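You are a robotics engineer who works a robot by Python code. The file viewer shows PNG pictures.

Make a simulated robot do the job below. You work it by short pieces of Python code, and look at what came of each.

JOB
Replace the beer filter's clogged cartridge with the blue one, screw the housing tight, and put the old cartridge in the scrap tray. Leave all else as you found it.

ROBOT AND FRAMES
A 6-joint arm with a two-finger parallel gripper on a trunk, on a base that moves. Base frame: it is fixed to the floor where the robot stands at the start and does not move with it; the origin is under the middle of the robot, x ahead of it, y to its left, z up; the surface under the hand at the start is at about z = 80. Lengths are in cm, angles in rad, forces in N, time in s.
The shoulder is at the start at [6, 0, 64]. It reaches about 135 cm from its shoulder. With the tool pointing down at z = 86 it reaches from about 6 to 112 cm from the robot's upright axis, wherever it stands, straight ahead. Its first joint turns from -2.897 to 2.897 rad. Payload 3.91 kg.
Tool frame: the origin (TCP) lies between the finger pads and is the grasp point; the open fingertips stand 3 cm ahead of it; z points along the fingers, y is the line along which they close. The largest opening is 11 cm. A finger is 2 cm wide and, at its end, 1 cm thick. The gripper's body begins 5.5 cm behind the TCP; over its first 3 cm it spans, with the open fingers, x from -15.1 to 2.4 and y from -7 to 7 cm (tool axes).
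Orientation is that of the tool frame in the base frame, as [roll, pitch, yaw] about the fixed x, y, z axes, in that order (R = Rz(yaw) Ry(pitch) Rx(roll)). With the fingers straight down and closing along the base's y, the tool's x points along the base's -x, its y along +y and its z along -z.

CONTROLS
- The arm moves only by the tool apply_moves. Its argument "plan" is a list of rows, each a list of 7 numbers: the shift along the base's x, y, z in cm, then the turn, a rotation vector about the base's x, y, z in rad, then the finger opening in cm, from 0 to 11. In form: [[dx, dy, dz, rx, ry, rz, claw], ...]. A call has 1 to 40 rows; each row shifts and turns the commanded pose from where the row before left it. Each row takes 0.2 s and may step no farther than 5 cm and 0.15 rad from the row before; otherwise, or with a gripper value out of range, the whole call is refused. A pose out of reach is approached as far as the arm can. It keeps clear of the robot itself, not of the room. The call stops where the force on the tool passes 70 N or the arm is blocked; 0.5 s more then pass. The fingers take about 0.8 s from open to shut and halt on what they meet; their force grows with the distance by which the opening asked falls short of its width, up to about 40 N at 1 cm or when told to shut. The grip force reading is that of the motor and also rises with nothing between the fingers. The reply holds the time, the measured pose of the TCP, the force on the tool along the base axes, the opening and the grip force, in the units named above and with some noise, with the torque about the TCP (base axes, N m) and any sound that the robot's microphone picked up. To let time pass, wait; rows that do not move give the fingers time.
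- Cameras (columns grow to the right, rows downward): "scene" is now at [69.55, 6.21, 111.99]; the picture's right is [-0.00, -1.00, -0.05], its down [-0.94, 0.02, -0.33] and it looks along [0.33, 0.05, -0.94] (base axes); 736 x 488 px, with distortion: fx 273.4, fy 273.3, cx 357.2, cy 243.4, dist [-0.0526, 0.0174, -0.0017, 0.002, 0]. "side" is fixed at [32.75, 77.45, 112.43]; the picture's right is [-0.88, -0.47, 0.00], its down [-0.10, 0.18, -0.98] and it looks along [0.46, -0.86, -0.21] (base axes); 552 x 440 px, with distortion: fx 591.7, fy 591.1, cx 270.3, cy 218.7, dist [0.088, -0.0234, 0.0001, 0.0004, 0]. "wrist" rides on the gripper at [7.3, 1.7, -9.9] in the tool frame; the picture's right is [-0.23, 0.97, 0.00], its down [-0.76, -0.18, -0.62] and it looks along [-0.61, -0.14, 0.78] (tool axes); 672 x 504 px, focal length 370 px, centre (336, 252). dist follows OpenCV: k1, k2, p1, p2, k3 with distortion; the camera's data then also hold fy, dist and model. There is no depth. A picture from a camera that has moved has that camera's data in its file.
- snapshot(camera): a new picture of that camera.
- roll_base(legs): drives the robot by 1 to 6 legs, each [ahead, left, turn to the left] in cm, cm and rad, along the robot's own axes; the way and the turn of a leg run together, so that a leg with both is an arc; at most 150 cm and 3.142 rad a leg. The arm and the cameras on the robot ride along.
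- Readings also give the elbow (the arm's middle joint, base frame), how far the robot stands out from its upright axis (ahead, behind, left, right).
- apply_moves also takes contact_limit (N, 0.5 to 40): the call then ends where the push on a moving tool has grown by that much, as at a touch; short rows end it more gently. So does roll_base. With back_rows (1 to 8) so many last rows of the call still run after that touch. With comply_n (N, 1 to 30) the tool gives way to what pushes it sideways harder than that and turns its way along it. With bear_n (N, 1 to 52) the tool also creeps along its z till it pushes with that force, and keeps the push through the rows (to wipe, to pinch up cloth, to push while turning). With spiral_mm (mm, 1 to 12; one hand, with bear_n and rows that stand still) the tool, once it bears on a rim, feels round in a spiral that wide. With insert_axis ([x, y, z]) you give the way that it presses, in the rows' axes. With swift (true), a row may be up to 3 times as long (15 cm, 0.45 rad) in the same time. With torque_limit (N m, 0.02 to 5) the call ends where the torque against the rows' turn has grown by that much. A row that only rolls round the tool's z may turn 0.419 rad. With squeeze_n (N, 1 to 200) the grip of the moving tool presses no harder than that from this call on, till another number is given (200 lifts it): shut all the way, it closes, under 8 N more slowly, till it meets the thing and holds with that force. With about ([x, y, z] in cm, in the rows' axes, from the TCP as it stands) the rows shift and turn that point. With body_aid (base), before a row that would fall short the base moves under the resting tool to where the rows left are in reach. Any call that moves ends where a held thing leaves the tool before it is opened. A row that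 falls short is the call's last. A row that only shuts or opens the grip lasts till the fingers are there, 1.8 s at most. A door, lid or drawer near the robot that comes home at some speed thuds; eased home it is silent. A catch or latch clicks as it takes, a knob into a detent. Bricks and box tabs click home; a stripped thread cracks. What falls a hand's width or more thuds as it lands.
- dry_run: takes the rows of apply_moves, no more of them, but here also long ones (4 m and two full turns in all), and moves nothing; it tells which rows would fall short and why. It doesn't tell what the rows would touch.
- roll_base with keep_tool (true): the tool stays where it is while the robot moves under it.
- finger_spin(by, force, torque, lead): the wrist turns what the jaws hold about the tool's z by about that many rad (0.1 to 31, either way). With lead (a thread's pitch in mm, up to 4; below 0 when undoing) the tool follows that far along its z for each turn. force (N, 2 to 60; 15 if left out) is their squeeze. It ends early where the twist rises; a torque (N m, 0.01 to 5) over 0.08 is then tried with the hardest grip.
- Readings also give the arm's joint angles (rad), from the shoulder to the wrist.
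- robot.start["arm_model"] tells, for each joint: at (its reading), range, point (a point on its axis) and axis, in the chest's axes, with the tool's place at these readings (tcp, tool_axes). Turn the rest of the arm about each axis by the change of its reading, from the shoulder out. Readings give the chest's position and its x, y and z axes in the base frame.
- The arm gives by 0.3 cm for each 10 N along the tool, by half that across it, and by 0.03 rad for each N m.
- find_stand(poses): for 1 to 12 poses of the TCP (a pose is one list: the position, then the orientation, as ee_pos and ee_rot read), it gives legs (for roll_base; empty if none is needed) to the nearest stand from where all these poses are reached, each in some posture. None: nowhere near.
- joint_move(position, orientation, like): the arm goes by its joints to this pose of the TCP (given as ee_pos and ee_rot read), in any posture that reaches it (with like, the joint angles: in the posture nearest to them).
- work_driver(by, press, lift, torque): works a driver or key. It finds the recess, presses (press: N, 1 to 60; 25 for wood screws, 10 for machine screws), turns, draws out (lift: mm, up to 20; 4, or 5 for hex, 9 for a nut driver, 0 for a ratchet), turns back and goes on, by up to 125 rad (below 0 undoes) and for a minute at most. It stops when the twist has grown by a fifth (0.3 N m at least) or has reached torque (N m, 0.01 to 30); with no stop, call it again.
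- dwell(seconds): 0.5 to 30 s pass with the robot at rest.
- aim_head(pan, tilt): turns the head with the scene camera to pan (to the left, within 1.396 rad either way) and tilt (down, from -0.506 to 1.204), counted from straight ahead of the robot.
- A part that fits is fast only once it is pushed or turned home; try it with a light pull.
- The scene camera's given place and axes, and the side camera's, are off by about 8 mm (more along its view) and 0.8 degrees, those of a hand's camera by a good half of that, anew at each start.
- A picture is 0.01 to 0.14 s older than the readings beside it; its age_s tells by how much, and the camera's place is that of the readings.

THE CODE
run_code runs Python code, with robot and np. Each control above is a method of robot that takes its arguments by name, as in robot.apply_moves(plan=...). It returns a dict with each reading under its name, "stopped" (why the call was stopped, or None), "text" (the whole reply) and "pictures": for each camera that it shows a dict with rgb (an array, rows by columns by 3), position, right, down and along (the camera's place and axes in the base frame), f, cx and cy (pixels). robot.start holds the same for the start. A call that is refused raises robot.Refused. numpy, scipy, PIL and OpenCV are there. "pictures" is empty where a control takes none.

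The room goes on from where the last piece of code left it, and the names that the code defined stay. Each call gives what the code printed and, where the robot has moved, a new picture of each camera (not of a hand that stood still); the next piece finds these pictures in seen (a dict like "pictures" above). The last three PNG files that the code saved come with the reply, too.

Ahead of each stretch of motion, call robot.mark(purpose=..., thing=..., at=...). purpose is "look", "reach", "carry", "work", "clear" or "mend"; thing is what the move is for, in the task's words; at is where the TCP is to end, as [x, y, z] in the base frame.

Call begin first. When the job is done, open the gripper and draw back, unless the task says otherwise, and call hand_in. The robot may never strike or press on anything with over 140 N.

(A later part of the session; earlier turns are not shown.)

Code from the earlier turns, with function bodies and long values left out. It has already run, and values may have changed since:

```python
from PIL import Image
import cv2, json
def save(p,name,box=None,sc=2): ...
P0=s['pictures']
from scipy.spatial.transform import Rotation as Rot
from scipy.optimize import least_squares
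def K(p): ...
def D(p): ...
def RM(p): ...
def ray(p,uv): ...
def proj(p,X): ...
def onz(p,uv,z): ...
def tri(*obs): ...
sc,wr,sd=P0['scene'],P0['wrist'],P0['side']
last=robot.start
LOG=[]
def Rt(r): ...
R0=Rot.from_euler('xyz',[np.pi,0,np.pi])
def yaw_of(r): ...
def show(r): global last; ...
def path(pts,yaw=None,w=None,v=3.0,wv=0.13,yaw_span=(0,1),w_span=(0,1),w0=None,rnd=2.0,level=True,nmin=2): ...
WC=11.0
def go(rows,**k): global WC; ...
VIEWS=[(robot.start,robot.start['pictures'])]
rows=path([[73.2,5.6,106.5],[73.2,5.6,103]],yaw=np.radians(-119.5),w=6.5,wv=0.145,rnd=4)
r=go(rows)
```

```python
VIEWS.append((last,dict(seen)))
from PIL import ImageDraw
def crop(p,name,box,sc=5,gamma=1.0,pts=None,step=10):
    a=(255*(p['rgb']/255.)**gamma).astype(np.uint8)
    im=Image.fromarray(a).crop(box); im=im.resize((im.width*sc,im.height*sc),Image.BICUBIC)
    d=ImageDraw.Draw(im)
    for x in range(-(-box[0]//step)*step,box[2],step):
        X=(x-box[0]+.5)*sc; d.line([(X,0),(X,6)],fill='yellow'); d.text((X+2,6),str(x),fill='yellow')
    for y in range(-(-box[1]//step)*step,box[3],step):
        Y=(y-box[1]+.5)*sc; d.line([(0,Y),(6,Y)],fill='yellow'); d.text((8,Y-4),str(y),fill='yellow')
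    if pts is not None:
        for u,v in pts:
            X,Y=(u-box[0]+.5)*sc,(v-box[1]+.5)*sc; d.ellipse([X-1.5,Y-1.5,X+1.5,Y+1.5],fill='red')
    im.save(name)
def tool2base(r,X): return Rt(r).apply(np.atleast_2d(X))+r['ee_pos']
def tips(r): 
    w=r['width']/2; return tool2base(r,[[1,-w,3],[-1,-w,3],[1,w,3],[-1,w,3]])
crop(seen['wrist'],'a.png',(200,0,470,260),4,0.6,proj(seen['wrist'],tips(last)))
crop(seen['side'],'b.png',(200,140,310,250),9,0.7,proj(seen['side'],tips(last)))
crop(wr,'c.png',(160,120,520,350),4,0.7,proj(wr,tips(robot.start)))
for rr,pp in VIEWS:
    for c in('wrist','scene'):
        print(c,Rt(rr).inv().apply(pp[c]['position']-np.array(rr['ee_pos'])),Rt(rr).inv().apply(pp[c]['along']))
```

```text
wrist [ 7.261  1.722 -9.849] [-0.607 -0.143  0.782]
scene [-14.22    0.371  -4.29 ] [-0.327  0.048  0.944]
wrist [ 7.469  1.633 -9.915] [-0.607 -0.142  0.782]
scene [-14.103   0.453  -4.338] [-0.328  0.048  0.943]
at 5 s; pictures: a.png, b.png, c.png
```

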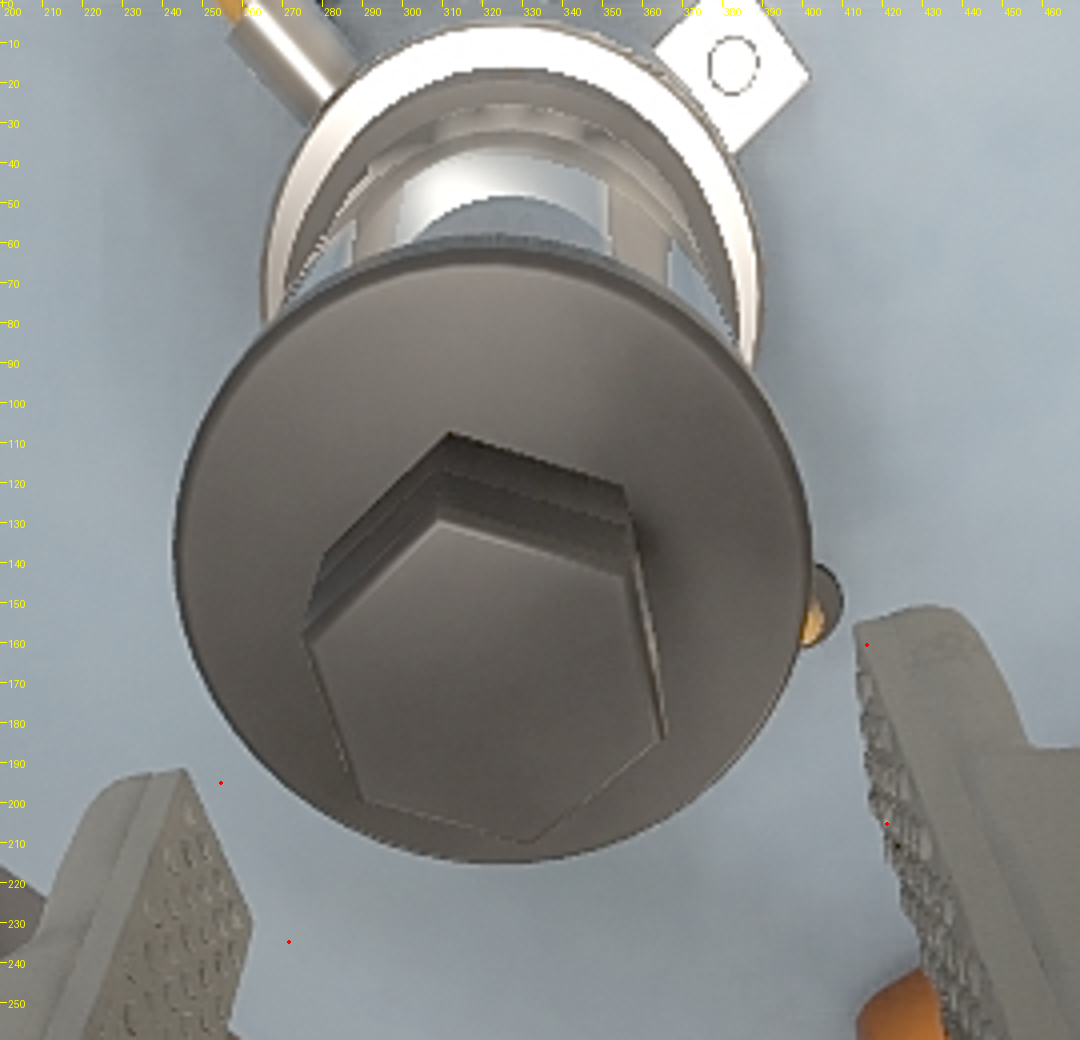

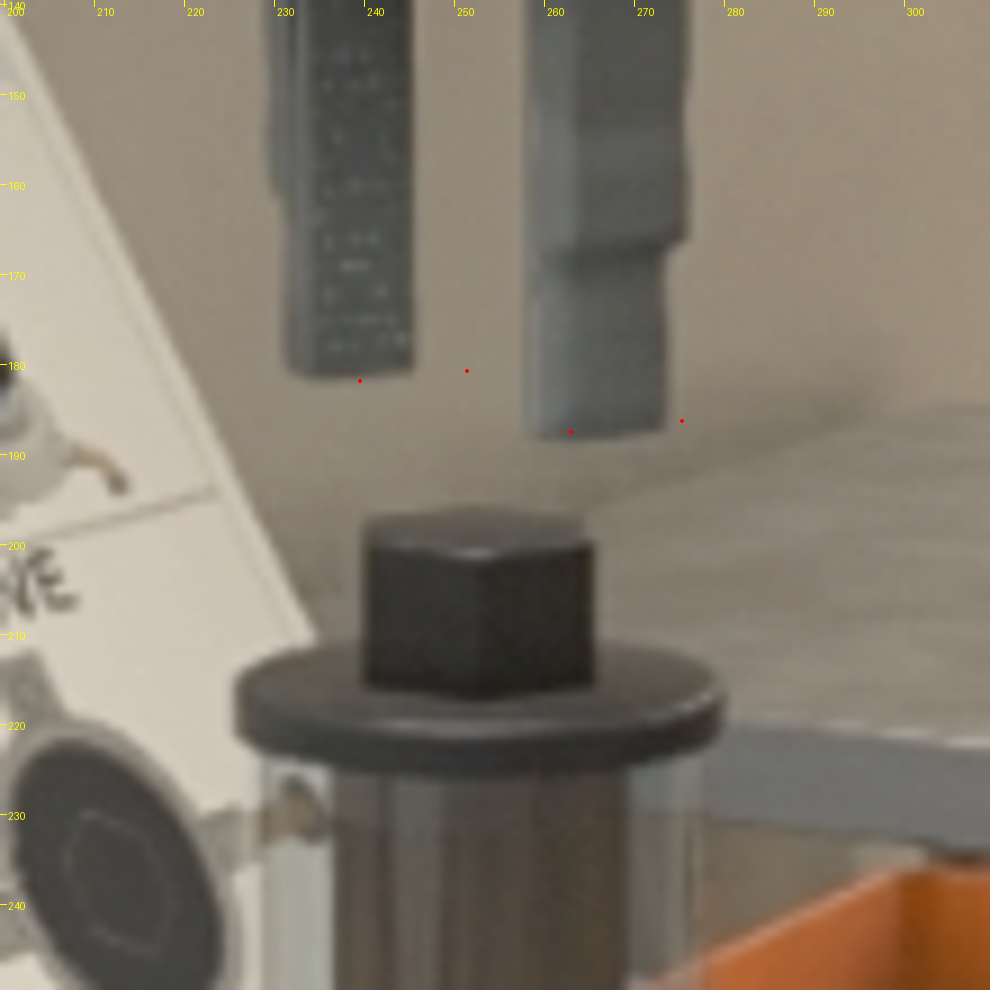

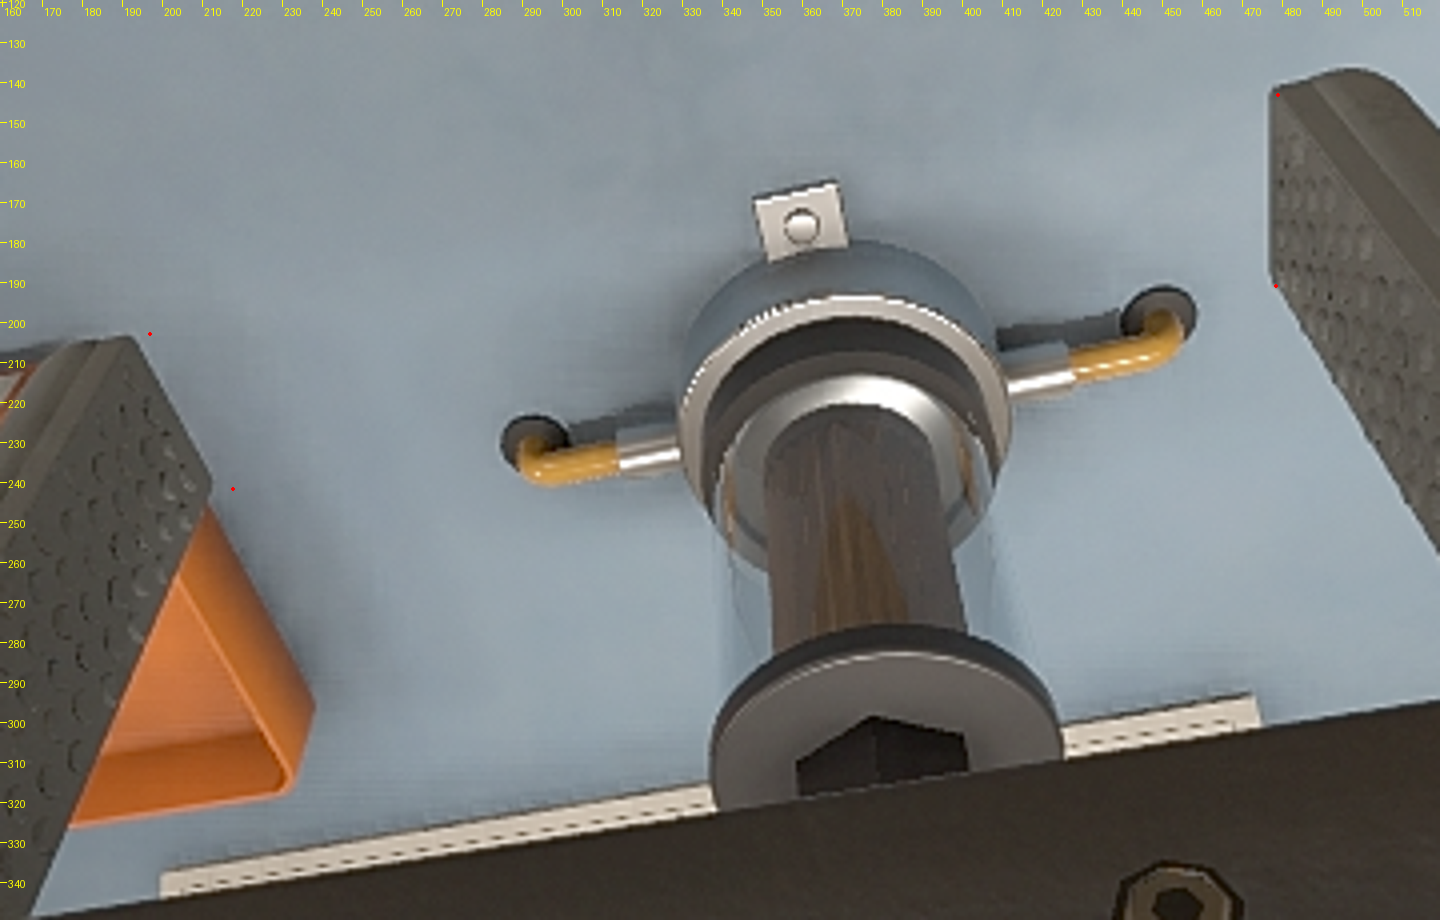

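```python
def avgpose(n=8,cam='wrist'):
    rs=[robot.snapshot(camera=cam) for i in range(n)]
    return rs
rs=avgpose(5)
for q in rs: print(q.get('ee_pos'),q.get('ee_rot'),q.get('width'),q['pictures']['wrist']['position'],q.get('clock'))
def px(o,s,X,Y): return (o[0]+X/s-.5,o[1]+Y/s-.5)
OBS=[] # view, cam, name, uv, sigma
def add(v,c,o,s,d,sig=0.7):
    for n,(X,Y) in d.items(): OBS.append((v,c,n,np.array(px(o,s,X,Y)),sig))
# hex vertex k at angle 60k
add(1,'wrist',(200,0),4,{'ht1':(440,517),'ht0':(629,574),'ht5':(666,740),'ht4':(530,844),'ht3':(361,803),'ht2':(303,635),'hb1':(450,432),'hb0':(623,485),'hb2':(323,555),'bolt2':(733,65),'f0':(185,768),'f1':(252,915),'f2':(854,622),'f3':(870,800)})
add(0,'wrist',(160,120),4,{'f0':(133,336),'f1':(213,485),'f2':(1270,88),'f3':(1270,275),'bolt':(802,226),'gromL':(1159,314),'gromR':(535,442),'hb3':(875,716),'hb4':(797,762),'hb2':(967,738),'cardBL':(1255,694),'cardBR':(160,875)})
add(0,'scene',(270,200),5,{'ht0':(566,133),'ht5':(755,223),'ht4':(776,438),'ht3':(586,552),'ht2':(386,452),'ht1':(386,237),'hb3':(577,578),'bolt':(552,804),'gromL':(115,540),'gromR':(977,519)})
add(0,'scene',(0,0),2,{'blue':(52,666),'green':(405,172),'cardBL':(562,364),'cardBR':(1225,334)})
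add(1,'scene',(0,0),1,{'gromR':(333.5,418.7),'cardBR':(99,304)},1.0)
add(1,'side',(200,140),9,{'ht2':(478,553),'hb2':(478,703),'ht1':(363,541),'ht3':(596,540),'hb1':(364,686),'hb3':(596,686),'f2':(310,379),'f3':(414,372),'f0':(527,433)})
add(0,'side',(180,180),5,{'bolt':(540,720),'gromL':(190,818)})
add(0,'side',(90,300),7,{'blue':(322,183)})
add(0,'side',(0,110),4,{'green':(150,623),'cardBL':(445,868)},1.0)
add(0,'side',(240,0),5,{'f1':(714,770),'f0':(787,774),'f2':(643,815)})
CAMS=['wrist','scene','side']
def mount(c,v=0):
    rr,pp=VIEWS[v]; return Rt(rr).inv().apply(pp[c]['position']-np.array(rr['ee_pos'])), RM(pp[c])@Rt(rr).as_matrix()
MNT={'wrist':(np.array([7.3,1.7,-9.9]),mount('wrist')[1]),'scene':mount('scene')}
def cam(c,rr,corr,dp=np.zeros(3)):
    p=dict(P0[c])
    if c=='side': pos=p['position']+corr[:3]; M=Rot.from_rotvec(corr[3:]).as_matrix()@RM(p)
    else:
        t,M=MNT[c]; pos=Rt(rr).apply(t+corr[:3])+rr['ee_pos']+dp; M=Rot.from_rotvec(corr[3:]).as_matrix()@M@Rt(rr).as_matrix().T
    p.update(position=pos,right=M[0],down=M[1],along=M[2]); return p
FREE={'cardBL':[89.7,18.3,80.2],'cardBR':[90,-26,80.2],'blue':[69.7,35.4,90.2],'green':[95.9,24.7,90.3]}
def ba():
    names=list(FREE); nv=len(VIEWS)
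    def unpack(x):
        C=dict(zip(CAMS,x[:18].reshape(3,6))); g=x[18:32]; dp=x[32:32+3*nv].reshape(nv,3); F=dict(zip(names,x[32+3*nv:].reshape(-1,3))); return C,g,dp,F
    def pt(n,v,g,dp,F):
        cx,cy,zt,zb,rh,ah,rb,zbolt,rg,zg,ab,fw,fx,fz=g
        if n in F: return F[n]
        if n[:2] in('ht','hb'):
            a=ah+np.pi/3*int(n[2]); return [cx+rh*np.cos(a),cy+rh*np.sin(a),zt if n[1]=='t' else zb]
        if n[:4]=='bolt':
            a=ab+(np.pi if n=='bolt' else 0); return [cx+rb*np.cos(a),cy+rb*np.sin(a),zbolt]
        if n[:4]=='grom':
            a=ab+(np.pi/2 if n[4]=='L' else -np.pi/2); return [cx+rg*np.cos(a),cy+rg*np.sin(a),zg]
        k=int(n[1]); rr=VIEWS[v][0]; w=rr['width']/2+fw
        return tool2base(rr,[fx*(1,-1)[k%2],(-w,w)[k//2],fz])[0]+dp[v]
    def res(x,det=False):
        C,g,dp,F=unpack(x); out=[]; cache={}
        for v,c,n,uv,sg in OBS:
            if (v,c) not in cache: cache[v,c]=cam(c,VIEWS[v][0],C[c],dp[v])
            e=proj(cache[v,c],pt(n,v,g,dp,F))[0]-uv; out+=list(e/sg)
            if det and np.abs(e).max()>1.3: print(v,c,n,e)
        for c,s_ in zip(CAMS,(.55,1,1)): out+=list(C[c][:3]/(.6*s_))+list(C[c][3:]/(.011*s_))
        out+=list(dp.ravel()/.07)+[g[11]/.1,(g[12]-1)/.05,(g[13]-3)/.04]
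        return np.array(out)
    x0=np.r_[np.zeros(18),[73.2,5.6,98,95.7,2.13,0,5.5,80.4,10,80.1,0,0,1,3],np.zeros(3*nv),np.array([FREE[n] for n in names]).ravel()]
    s_=least_squares(res,x0,loss='soft_l1',f_scale=2); res(s_.x,True)
    sdv=np.sqrt(np.diag(np.linalg.inv(s_.jac.T@s_.jac)))
    print('sd',sdv[18:22]); return unpack(s_.x)
C,g,dp,F=ba(); print(C,g,dp,F,sep='\n')
```

```text
None None None [ 78.34  11.17 112.93] None
None None None [ 78.34  11.17 112.93] None
None None None [ 78.34  11.17 112.93] None
None None None [ 78.34  11.17 112.93] None
None None None [ 78.34  11.17 112.93] None
1 wrist ht1 [-0.431 -1.703]
1 wrist ht0 [ 0.449 -1.319]
1 wrist f1 [0.524 1.866]
1 scene gromR [ 1.003 -2.477]
1 scene cardBR [-0.955 -1.325]
sd [0.064 0.066 0.089 0.092]
{'wrist': array([-0.003,  0.156,  0.053,  0.008, -0.001, -0.004]), 'scene': array([-0.274,  0.369,  1.264,  0.004, -0.002, -0.017]), 'side': array([-0.146, -0.281,  0.146,  0.001, -0.005, -0.001])}
[72.91   5.868 98.172 95.844  2.05   0.001  5.539 80.534  9.484 80.136
  0.003  0.082  0.962  2.996]
[[-0.021 -0.064 -0.021]
 [ 0.023  0.069  0.019]]
{'cardBL': array([89.047, 17.916, 80.428]), 'cardBR': array([ 88.759, -23.648,  81.061]), 'blue': array([70.182, 34.36 , 90.037]), 'green': array([95.411, 24.004, 90.061])}
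at 5 s; pictures: none, as the robot has not moved
```

```python
def tcp_from(p):
    t,M=MNT['wrist']; R=RM(p).T@M; return p['position']-R@t,Rot.from_matrix(R)
def sync():
    """steadier pose from the wrist camera's data"""
    global last
    p=robot.snapshot(camera='wrist')['pictures']['wrist']; X,R=tcp_from(p)
    last=dict(last); last['ee_pos']=[float(a) for a in X.round(3)]; last['ee_rot']=[float(a) for a in R.as_euler('xyz').round(4)]
    print('  sync',last['ee_pos'],last['ee_rot'])
    return p
print(tcp_from(wr)[0])
sync()
r=go(path([[72.95,5.85,99.3]],yaw=np.radians(-120),w=5.2,v=1.5))
sync();
```

```text
[ 55.368   5.871 107.65 ]
  sync [73.266, 5.616, 103.052] [3.1405, 0.0031, 1.0571]
t 6.6 pos [72.82, 5.7, 99.33] rot [-3.138, -0.006, 1.046] yaw -120.1 F [-0.3, 0.7, -0.2] M [0.0, 0.01, 0.02] w 5.1 gf 0.1 stop None
   | joints allow a turn about the tool's z of: [0.698, -5.061]
  sync [72.869, 5.842, 99.371] [3.1415, -0.004, 1.0473]
at 7 s; pictures: scene, wrist, side
```

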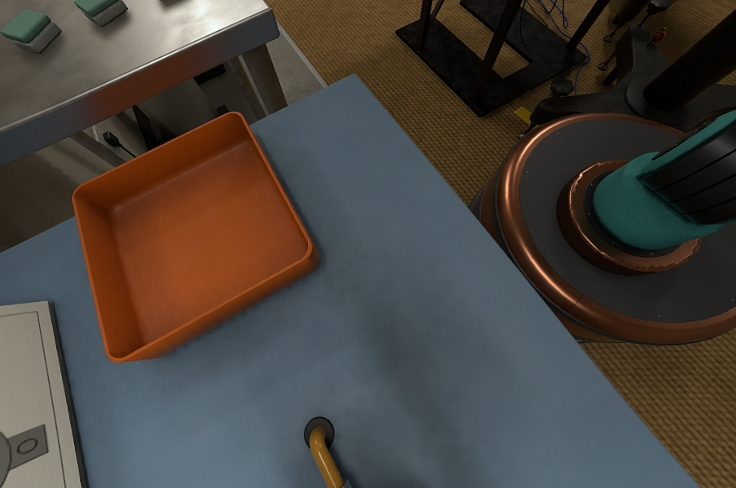

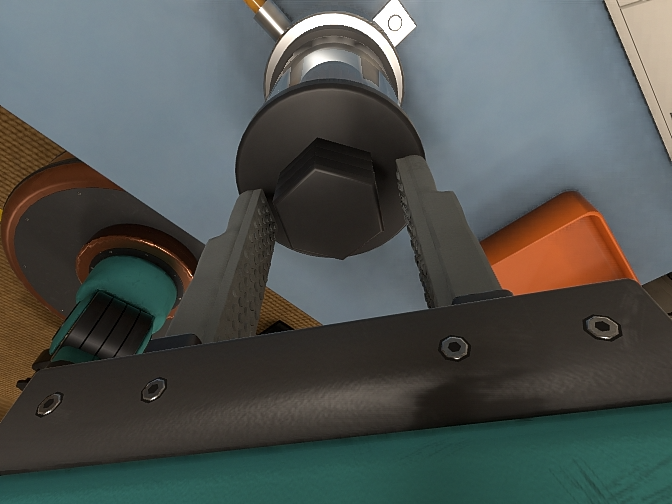

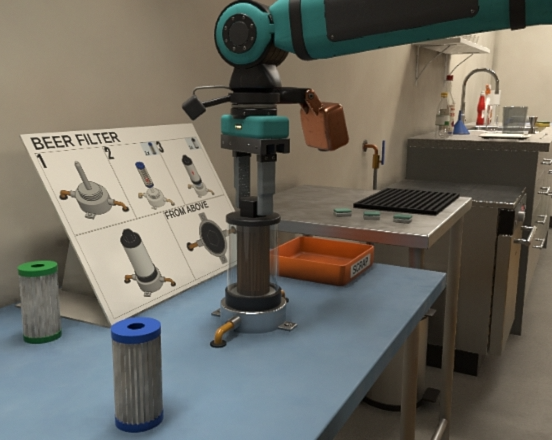

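```python
VIEWS.append((last,dict(seen)))
def hexpts(g): 
    return np.array([[g[0]+g[4]*np.cos(g[5]+k*np.pi/3),g[1]+g[4]*np.sin(g[5]+k*np.pi/3),z] for z in g[2:4] for k in range(6)])
pw=cam('wrist',last,C['wrist'])
crop(seen['wrist'],'a.png',(220,70,440,280),5,0.5,proj(pw,np.r_[tips(last),hexpts(g)]))
ps=cam('side',last,C['side'])
crop(seen['side'],'b.png',(200,140,310,250),9,0.6,proj(ps,np.r_[tips(last),hexpts(g)]))
q=robot.dry_run(plan=[[0,0,0,0,0,0,5.2]]); print({k:v for k,v in q.items() if k!='pictures'})
print(r['text'])
print(seen['scene']['position'],mount('scene',2),mount('scene',0))
```

```text
{'stopped': None, 'text': 'every row is in reach', 'every row is in reach': ''}
clock: 6.6
ee_pos: [72.82, 5.7, 99.33]
ee_rot: [-3.138, -0.006, 1.046]
ft_force: [-0.3, 0.7, -0.2]
moment: [0.0, 0.01, 0.02]
width: 5.1
grasp_force: 0.1
joint angles: [-0.084, 0.122, 0.0, 1.571, 0.005, 1.445, 2.176]
elbow: [17.85, 0.89, 122.08]
joints allow a turn about the tool's z of: [0.698, -5.061]
robot x, y, heading: [0.05, 0.22, -0.0]
stands out: [80.6, 30.5, 30.5, 30.5]
chest position: [6.33, 0.01, 64.0]
chest axes: [[1.0, 0.0, -0.0036], [0.0, 1.0, -0.0002], [0.0036, 0.0002, 1.0]]
head pan, tilt: [0.051, -0.335]
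[ 66.2   -6.84 103.63] (array([-14.3  ,   0.564,  -4.316]), array([[-0.   , -0.999,  0.047],
       [ 0.945,  0.016,  0.327],
       [-0.328,  0.045,  0.944]])) (array([-14.22 ,   0.371,  -4.29 ]), array([[-0.   , -0.999,  0.05 ],
       [ 0.945,  0.016,  0.327],
       [-0.327,  0.048,  0.944]]))
at 7 s; pictures: scene, wrist, side, a.png, b.png
```

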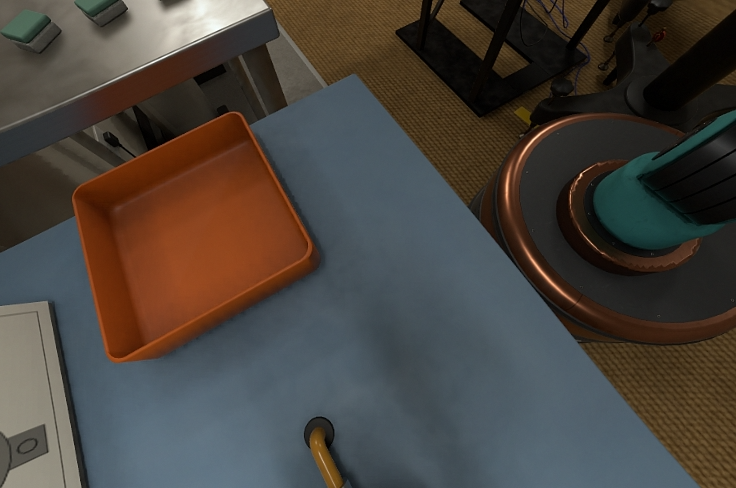

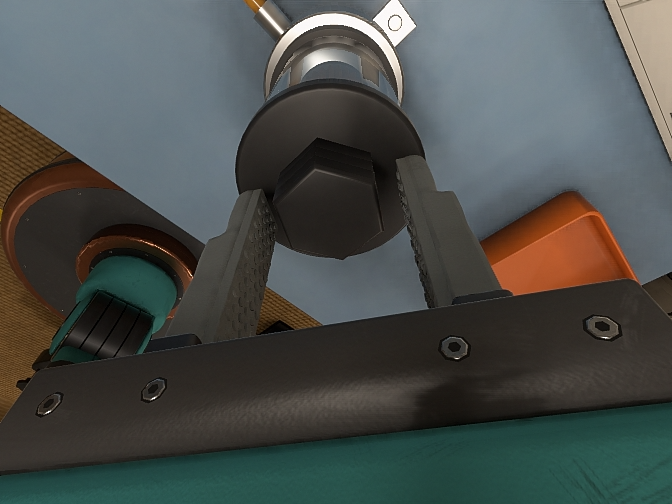

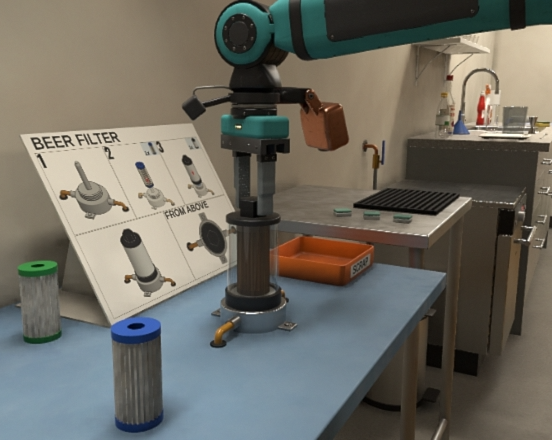

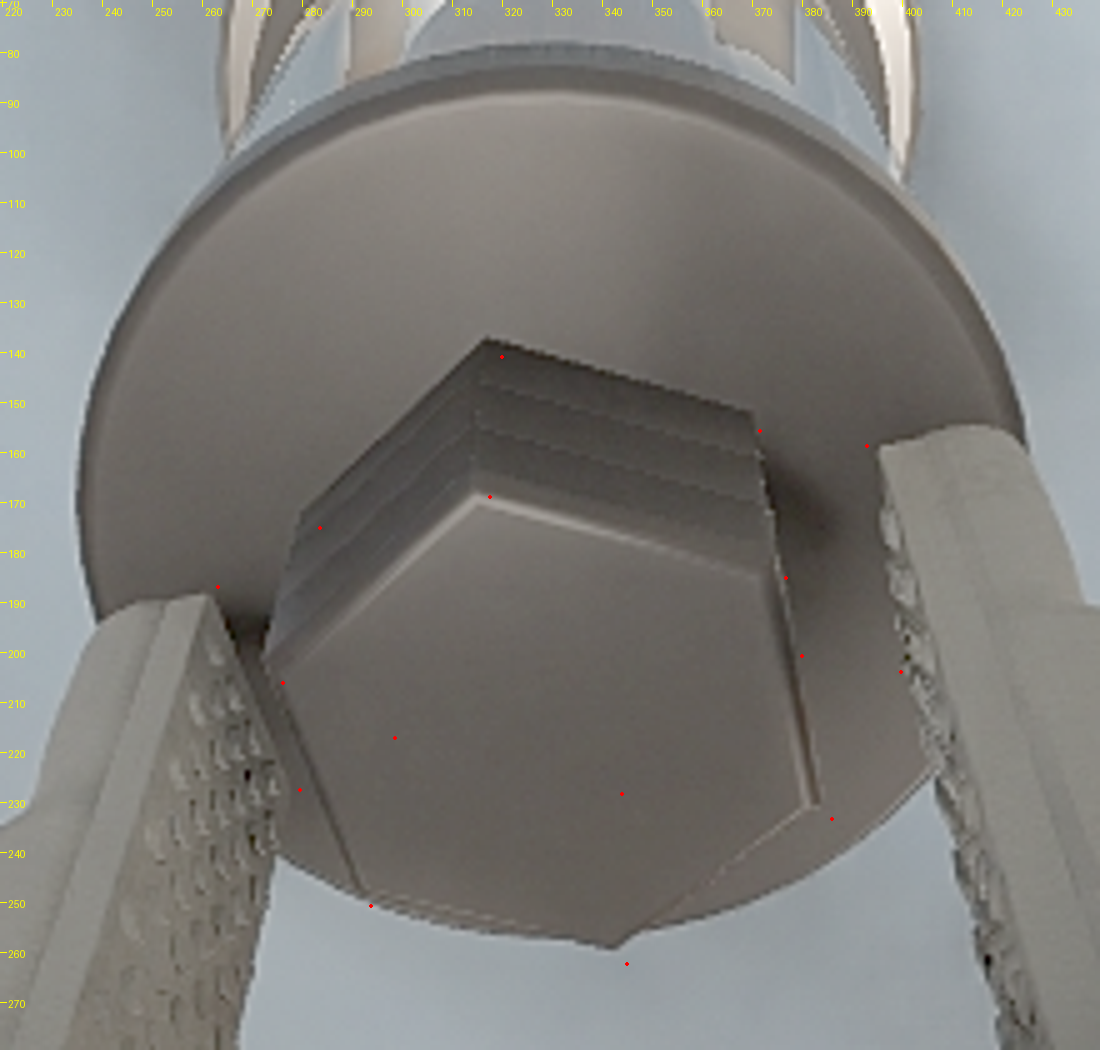

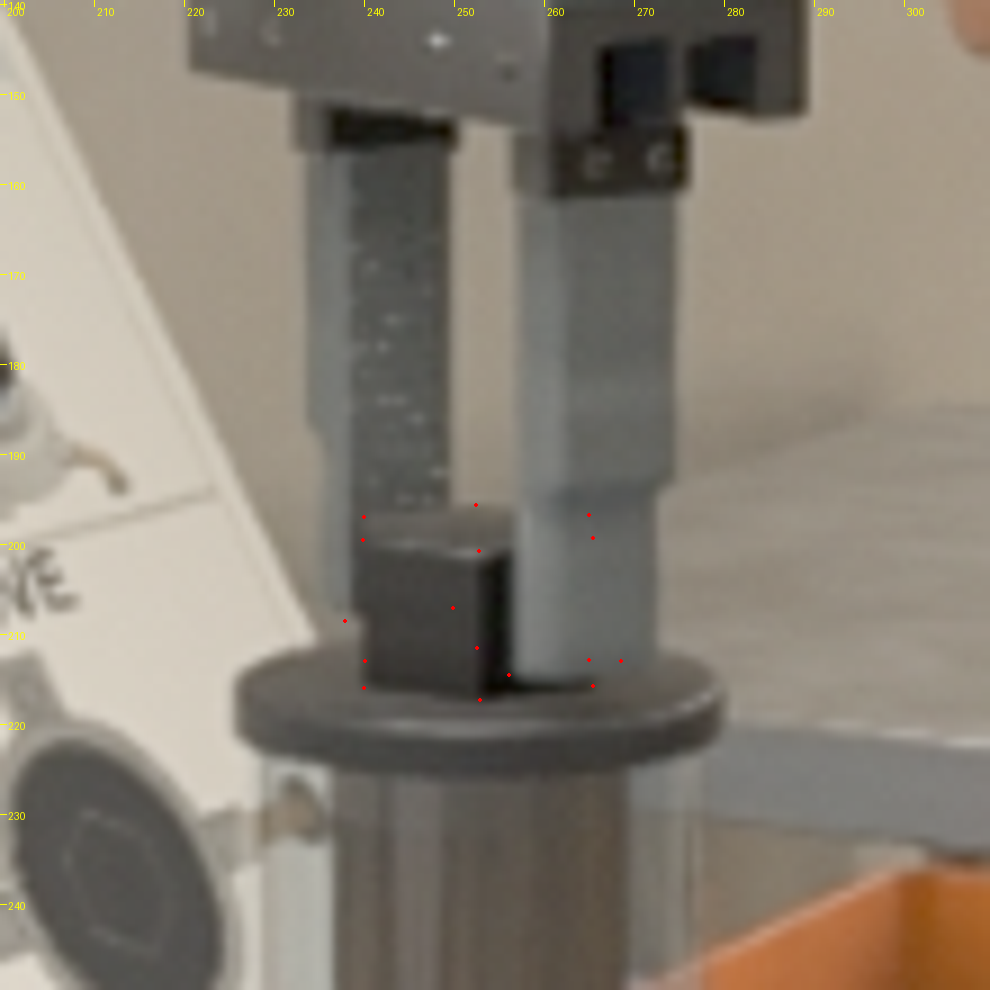

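```python
def synced(rr,pp):
    X,R=tcp_from(pp['wrist']); q=dict(rr); q['ee_pos']=list(X); q['ee_rot']=list(R.as_euler('xyz')); return q,pp
VIEWS=[synced(*v) for v in VIEWS]
MNT['scene']=mount('scene',0)
print([mount('scene',i)[0] for i in range(3)])
add(2,'wrist',(220,70),5,{'ht1':(474,490),'ht0':(772,575),'ht5':(820,803),'ht4':(613,950),'ht3':(360,893),'ht2':(262,665),'hb1':(486,337),'hb0':(752,411),'hb2':(300,515),'f0':(210,592),'f2':(878,446)})
add(2,'wrist',(0,0),1,{'bolt2':(394.7,22.7)})
add(2,'scene',(0,0),1,{'gromR':(319.3,432.5),'cardBR':(51,302)},1.0)
C,g,dp,F=ba(); print(C,g,dp,F,sep='\n')
print('hex in tool',Rt(last).inv().apply(np.r_[g[:2],97]-last['ee_pos']-dp[2]))
```

```text
[array([-14.182,   0.35 ,  -4.34 ]), array([-14.274,   0.545,  -4.323]), array([-14.3  ,   0.564,  -4.316])]
1 wrist ht1 [-0.411 -1.487]
1 wrist ht2 [0.039 1.324]
1 wrist f1 [0.494 1.715]
0 wrist gromL [-0.25   1.647]
0 wrist cardBR [ 1.523 -0.717]
1 scene gromR [ 1.222 -1.459]
2 wrist ht1 [-0.102 -1.877]
2 wrist ht0 [-0.057 -2.559]
2 scene gromR [ 1.209 -1.409]
2 scene cardBR [-1.608 -1.343]
sd [0.048 0.049 0.076 0.08 ]
{'wrist': array([-0.007,  0.157,  0.076,  0.009, -0.001, -0.003]), 'scene': array([-0.321,  0.37 ,  1.336,  0.004, -0.   , -0.015]), 'side': array([-0.111, -0.36 ,  0.034,  0.   , -0.004, -0.001])}
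[72.944  5.984 98.184 95.837  2.045  0.003  5.538 80.624  9.446 80.221
  0.004  0.075  0.962  2.995]
[[-0.024  0.024  0.002]
 [ 0.006  0.024  0.004]
 [ 0.019 -0.046 -0.006]]
{'cardBL': array([89.012, 18.028, 80.495]), 'cardBR': array([ 88.965, -23.59 ,  80.86 ]), 'blue': array([70.176, 34.421, 90.055]), 'green': array([95.345, 24.112, 90.107])}
hex in tool [ 0.181 -0.046  2.366]
at 7 s; pictures: none, as the robot has not moved
```

```python
r=go([[0.06,0.16,-0.12,0,0,0,4.3],[0,0,0,0,0,0,0],[0,0,0,0,0,0,0]])
sync()
if np.hypot(*r['ft_force'][:2])<15 and 3.1<r['width']<3.8:
    robot.mark(purpose='work',thing='filter housing (unscrew)',at=[72.94,6.0,99.5])
    r=go([[0,0,0.3*a/6.283,0,0,a,0] for a in (0.04,0.07,0.1,0.12,0.12,0.1)],torque_limit=2.5)
    sync()
```

```text
t 7.5 pos [72.88, 5.67, 99.27] rot [-3.136, -0.004, 1.046] yaw -120.1 F [-4.1, -4.7, 2.5] M [0.04, -0.03, 0.0] w 4.04 gf 39.6 stop None
   | mean force: [-2.75, -3.95, 2.52]
   | joints allow a turn about the tool's z of: [0.698, -5.061]
  sync [72.831, 5.89, 99.362] [-3.1407, -0.0028, 1.0466]
at 8 s; pictures: scene, wrist, side
```

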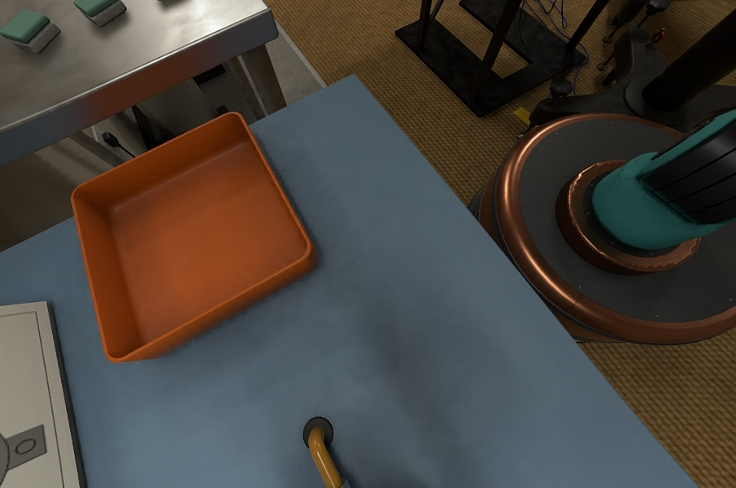

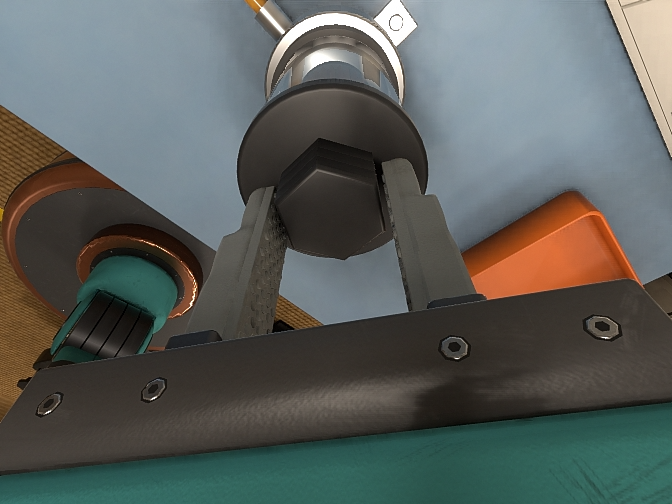

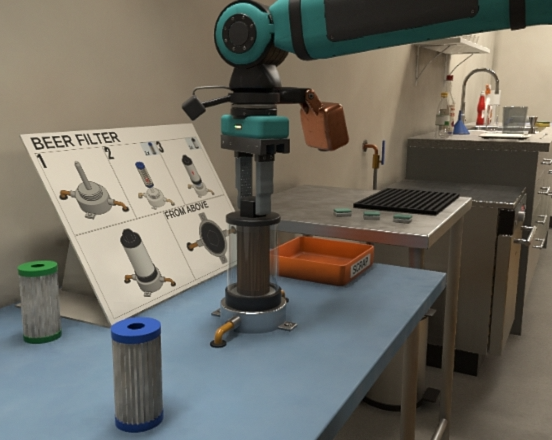

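```python
pw=cam('wrist',last,C['wrist'])
crop(seen['wrist'],'a.png',(220,70,440,280),5,0.5,proj(pw,np.r_[tips(last),hexpts(g)]))
crop(seen['side'],'b.png',(200,140,310,250),9,0.6)
```

```text
at 8 s; pictures: a.png, b.png
```

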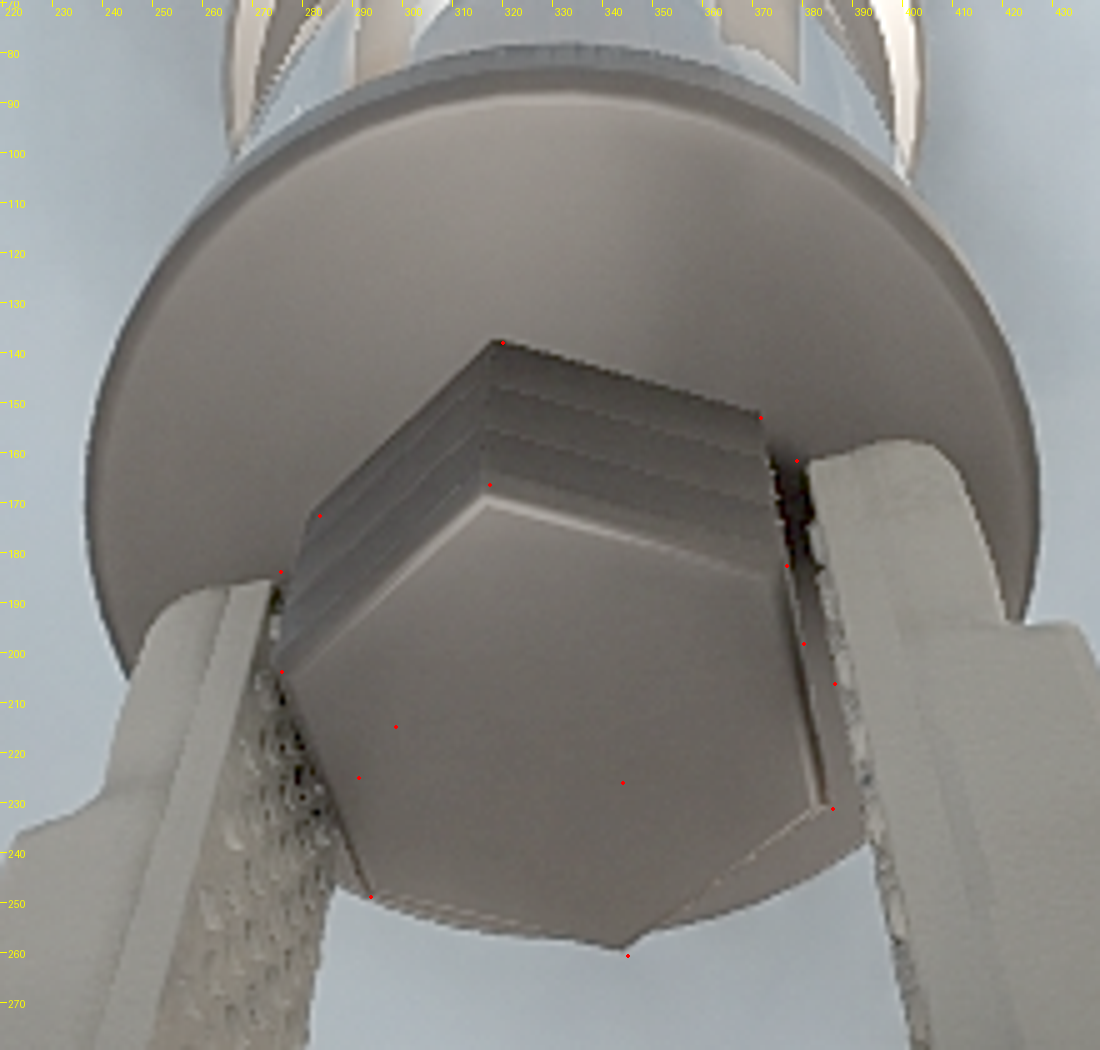

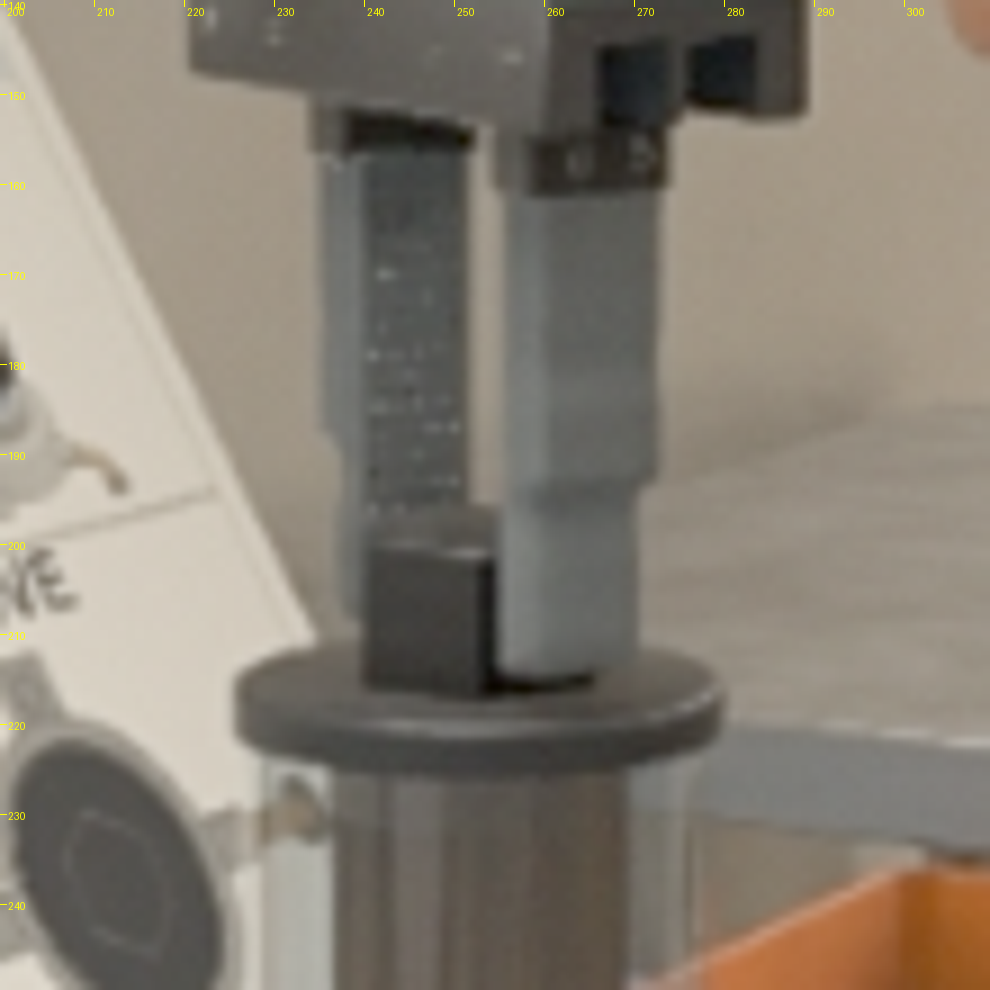

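```python
robot.mark(purpose='work',thing='filter housing (unscrew)',at=[72.94,6.0,99.5])
r=go([[0,0,0.3*a/6.283+0.01,0,0,a,0] for a in (0.04,0.07,0.1,0.12,0.14,0.14,0.1)],torque_limit=2.5)
sync();
crop(robot.snapshot(camera='wrist')['pictures']['wrist'],'a.png',(220,70,440,280),4,0.5)
```

```text
t 9.5 pos [72.97, 5.67, 99.54] rot [-3.137, -0.004, 1.75] yaw -79.7 F [1.4, -5.9, 3.5] M [0.0, 0.0, 0.01] w 4.04 gf 39.7 stop None
   | joints allow a turn about the tool's z of: [1.396, -4.363]
  sync [72.974, 5.991, 99.442] [-3.1396, -0.0031, 1.7502]
at 9 s; pictures: scene, wrist, side, a.png
```

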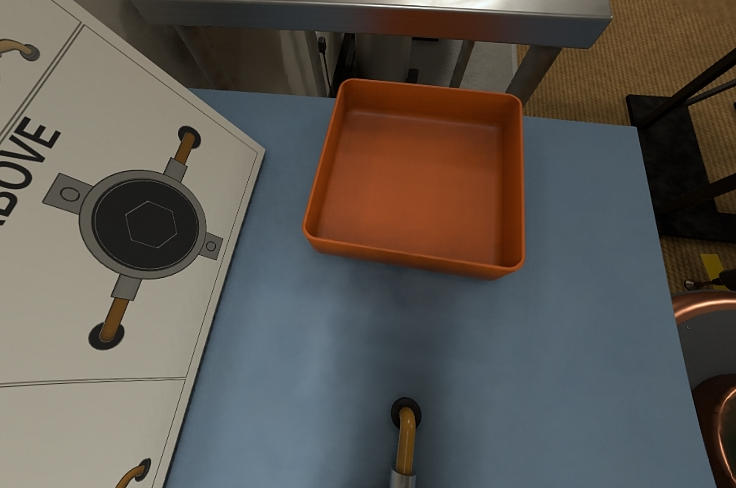

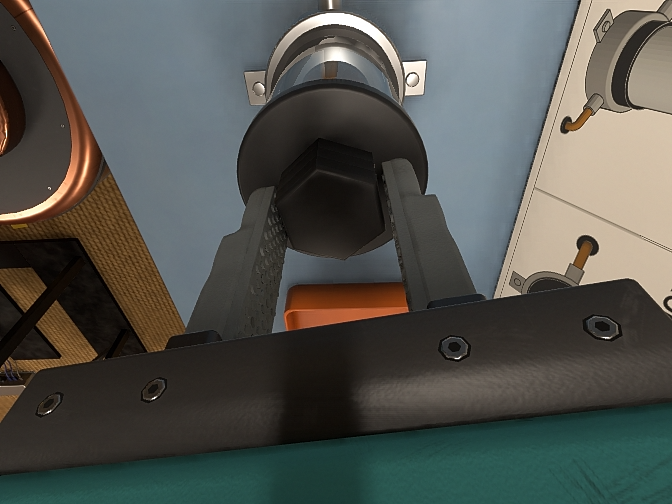

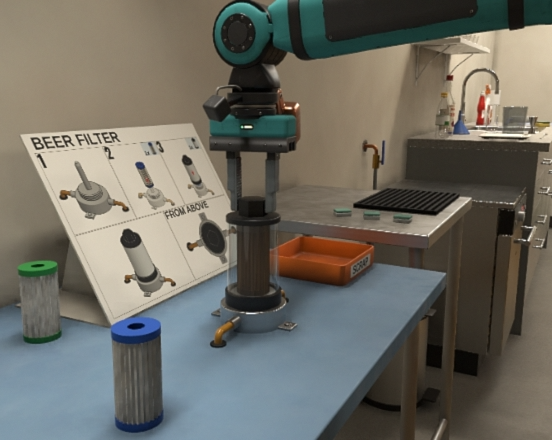

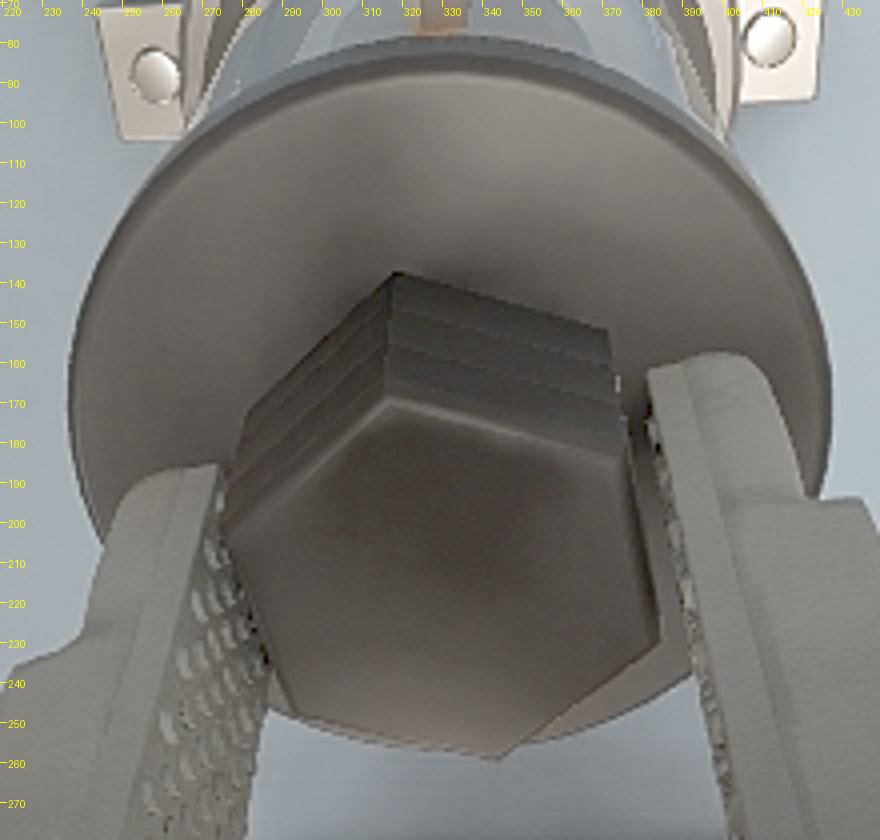

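```python
VIEWS.append((last,dict(seen)))
def twist(total,pitch,w,extra=(0,0,0),amax=0.145):
    for n in range(2,41):
        k=np.arange(n)+.5; sp=np.minimum(1,np.minimum(k,n-k)/2.); u=sp/sp.sum()
        if np.abs(u*total).max()<=amax: break
    return [[extra[0]*a,extra[1]*a,(pitch*total/(2*np.pi)+extra[2])*a,0,0,total*a,w] for a in map(float,u)]
r=go(twist(4.2,0.5,0,(0,-0.02,0.12)),torque_limit=1.5)
sync();
```

```text
t 16.1 pos [72.75, 5.94, 99.62] rot [-3.137, 0.0, -0.322] yaw 161.6 F [-9.4, -0.2, -3.8] M [0.02, -0.01, -0.05] w 4.04 gf 40.5 stop None
   | joints allow a turn about the tool's z of: [5.585, -0.175]
  sync [72.71, 5.97, 99.592] [-3.1411, 0.0002, -0.3238]
at 16 s; pictures: scene, wrist, side
```

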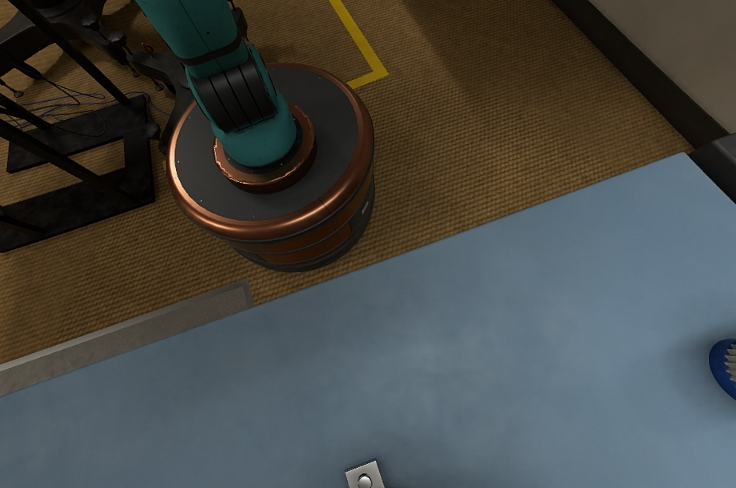

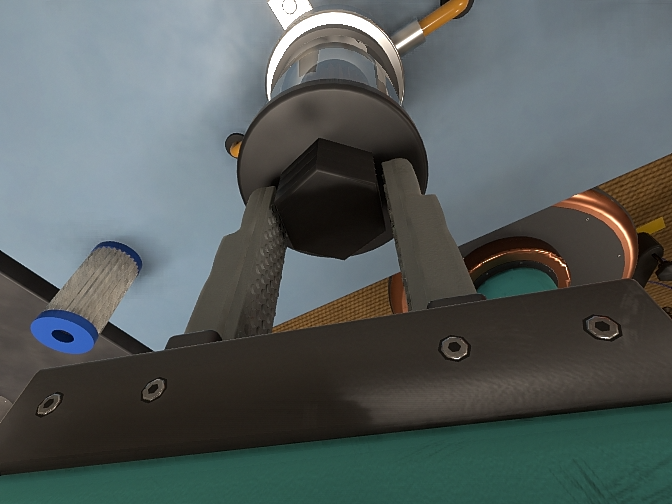

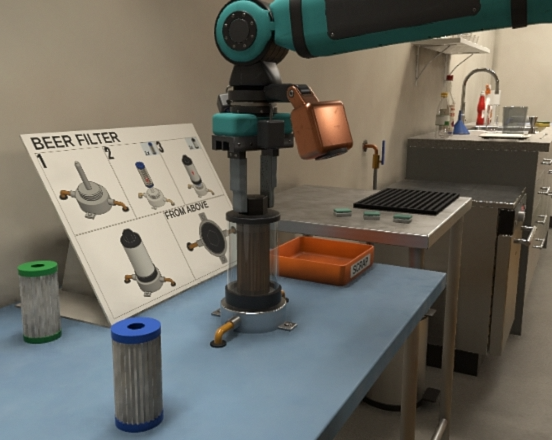

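```python
VIEWS.append((last,dict(seen)))
def windback(total,shift=(0,0,0),w=5.3):
    sg=np.sign(total); mid=abs(total)-0.28-0.56; n=int(np.ceil(mid/0.38))
    rows=[[0,0,0,0,0,0,w],[*shift,0,0,sg*0.14,w],[0,0,0,0,0,sg*0.28,w]]+[[0,0,0,0,0,sg*mid/n,w]]*n+[[0,0,0,0,0,sg*0.28,w],[0,0,0,0,0,sg*0.14,w]]
    return [[float(a) for a in r_] for r_ in rows]
SHUT=[[0,0,0,0,0,0,0],[0,0,0,0,0,0,0]]
r=go(windback(-np.radians(300),(0,0.03,-0.33))+SHUT); sync()
if r['stopped'] is None and np.hypot(*r['ft_force'][:2])<15 and 3.3<r['width']<4.3:
    r=go(twist(np.radians(300),0.3,0,(0,0,0.28)),torque_limit=1.5); sync()
```

```text
t 21.5 pos [72.96, 5.94, 99.55] rot [3.141, -0.005, 0.721] yaw -138.7 F [1.6, -1.0, 1.1] M [0.0, -0.06, 0.02] w 4.04 gf 39.9 stop None
   | mean force: [1.22, -0.38, 0.4]
   | joints allow a turn about the tool's z of: [0.349, -5.411]
  sync [72.91, 5.989, 99.543] [3.1377, -0.0056, 0.7235]
t 29.9 pos [72.95, 5.74, 99.87] rot [3.14, -0.007, -0.32] yaw 161.7 F [-1.4, -4.1, 0.8] M [0.0, -0.03, -0.04] w 4.04 gf 39.4 stop None
   | joints allow a turn about the tool's z of: [5.585, -0.175]
  sync [72.87, 5.961, 99.943] [3.1393, -0.0061, -0.3185]
at 30 s; pictures: scene, wrist, side
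```

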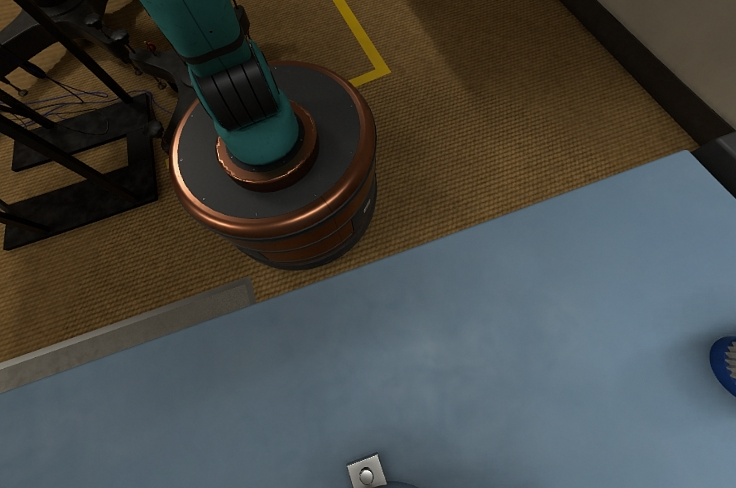

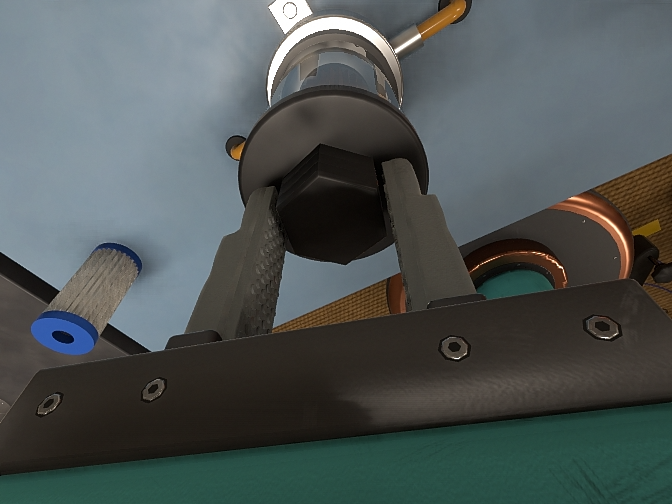

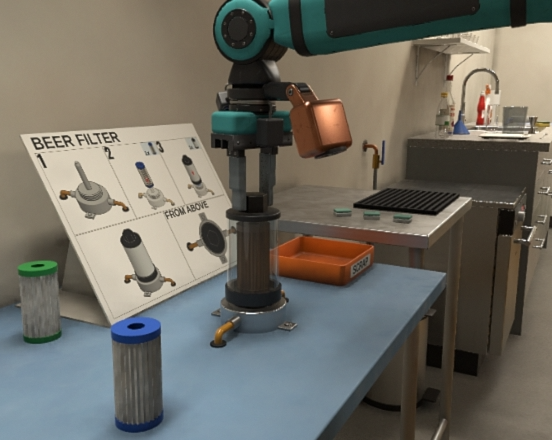

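```python
VIEWS.append((last,dict(seen)))
r=go([[0,0,0.2,0,0,0,0],[0,0,0.2,0,0,0,0]]+SHUT,contact_limit=14); sync()
crop(robot.snapshot(camera='side')['pictures']['side'],'a.png',(205,185,305,345),6,0.6)
crop(sd,'b.png',(205,185,305,345),6,0.6)
```

```text
t 30.8 pos [72.95, 5.74, 99.87] rot [3.141, -0.006, -0.318] yaw 161.8 F [2.9, -3.3, -7.8] M [0.01, -0.11, -0.01] w 4.04 gf 40.2 stop None
   | mean force: [0.89, -2.92, -8.12]
   | joints allow a turn about the tool's z of: [5.585, -0.175]
  sync [72.867, 5.963, 99.942] [3.1393, -0.0062, -0.3173]
at 31 s; pictures: scene, wrist, side, a.png, b.png
```

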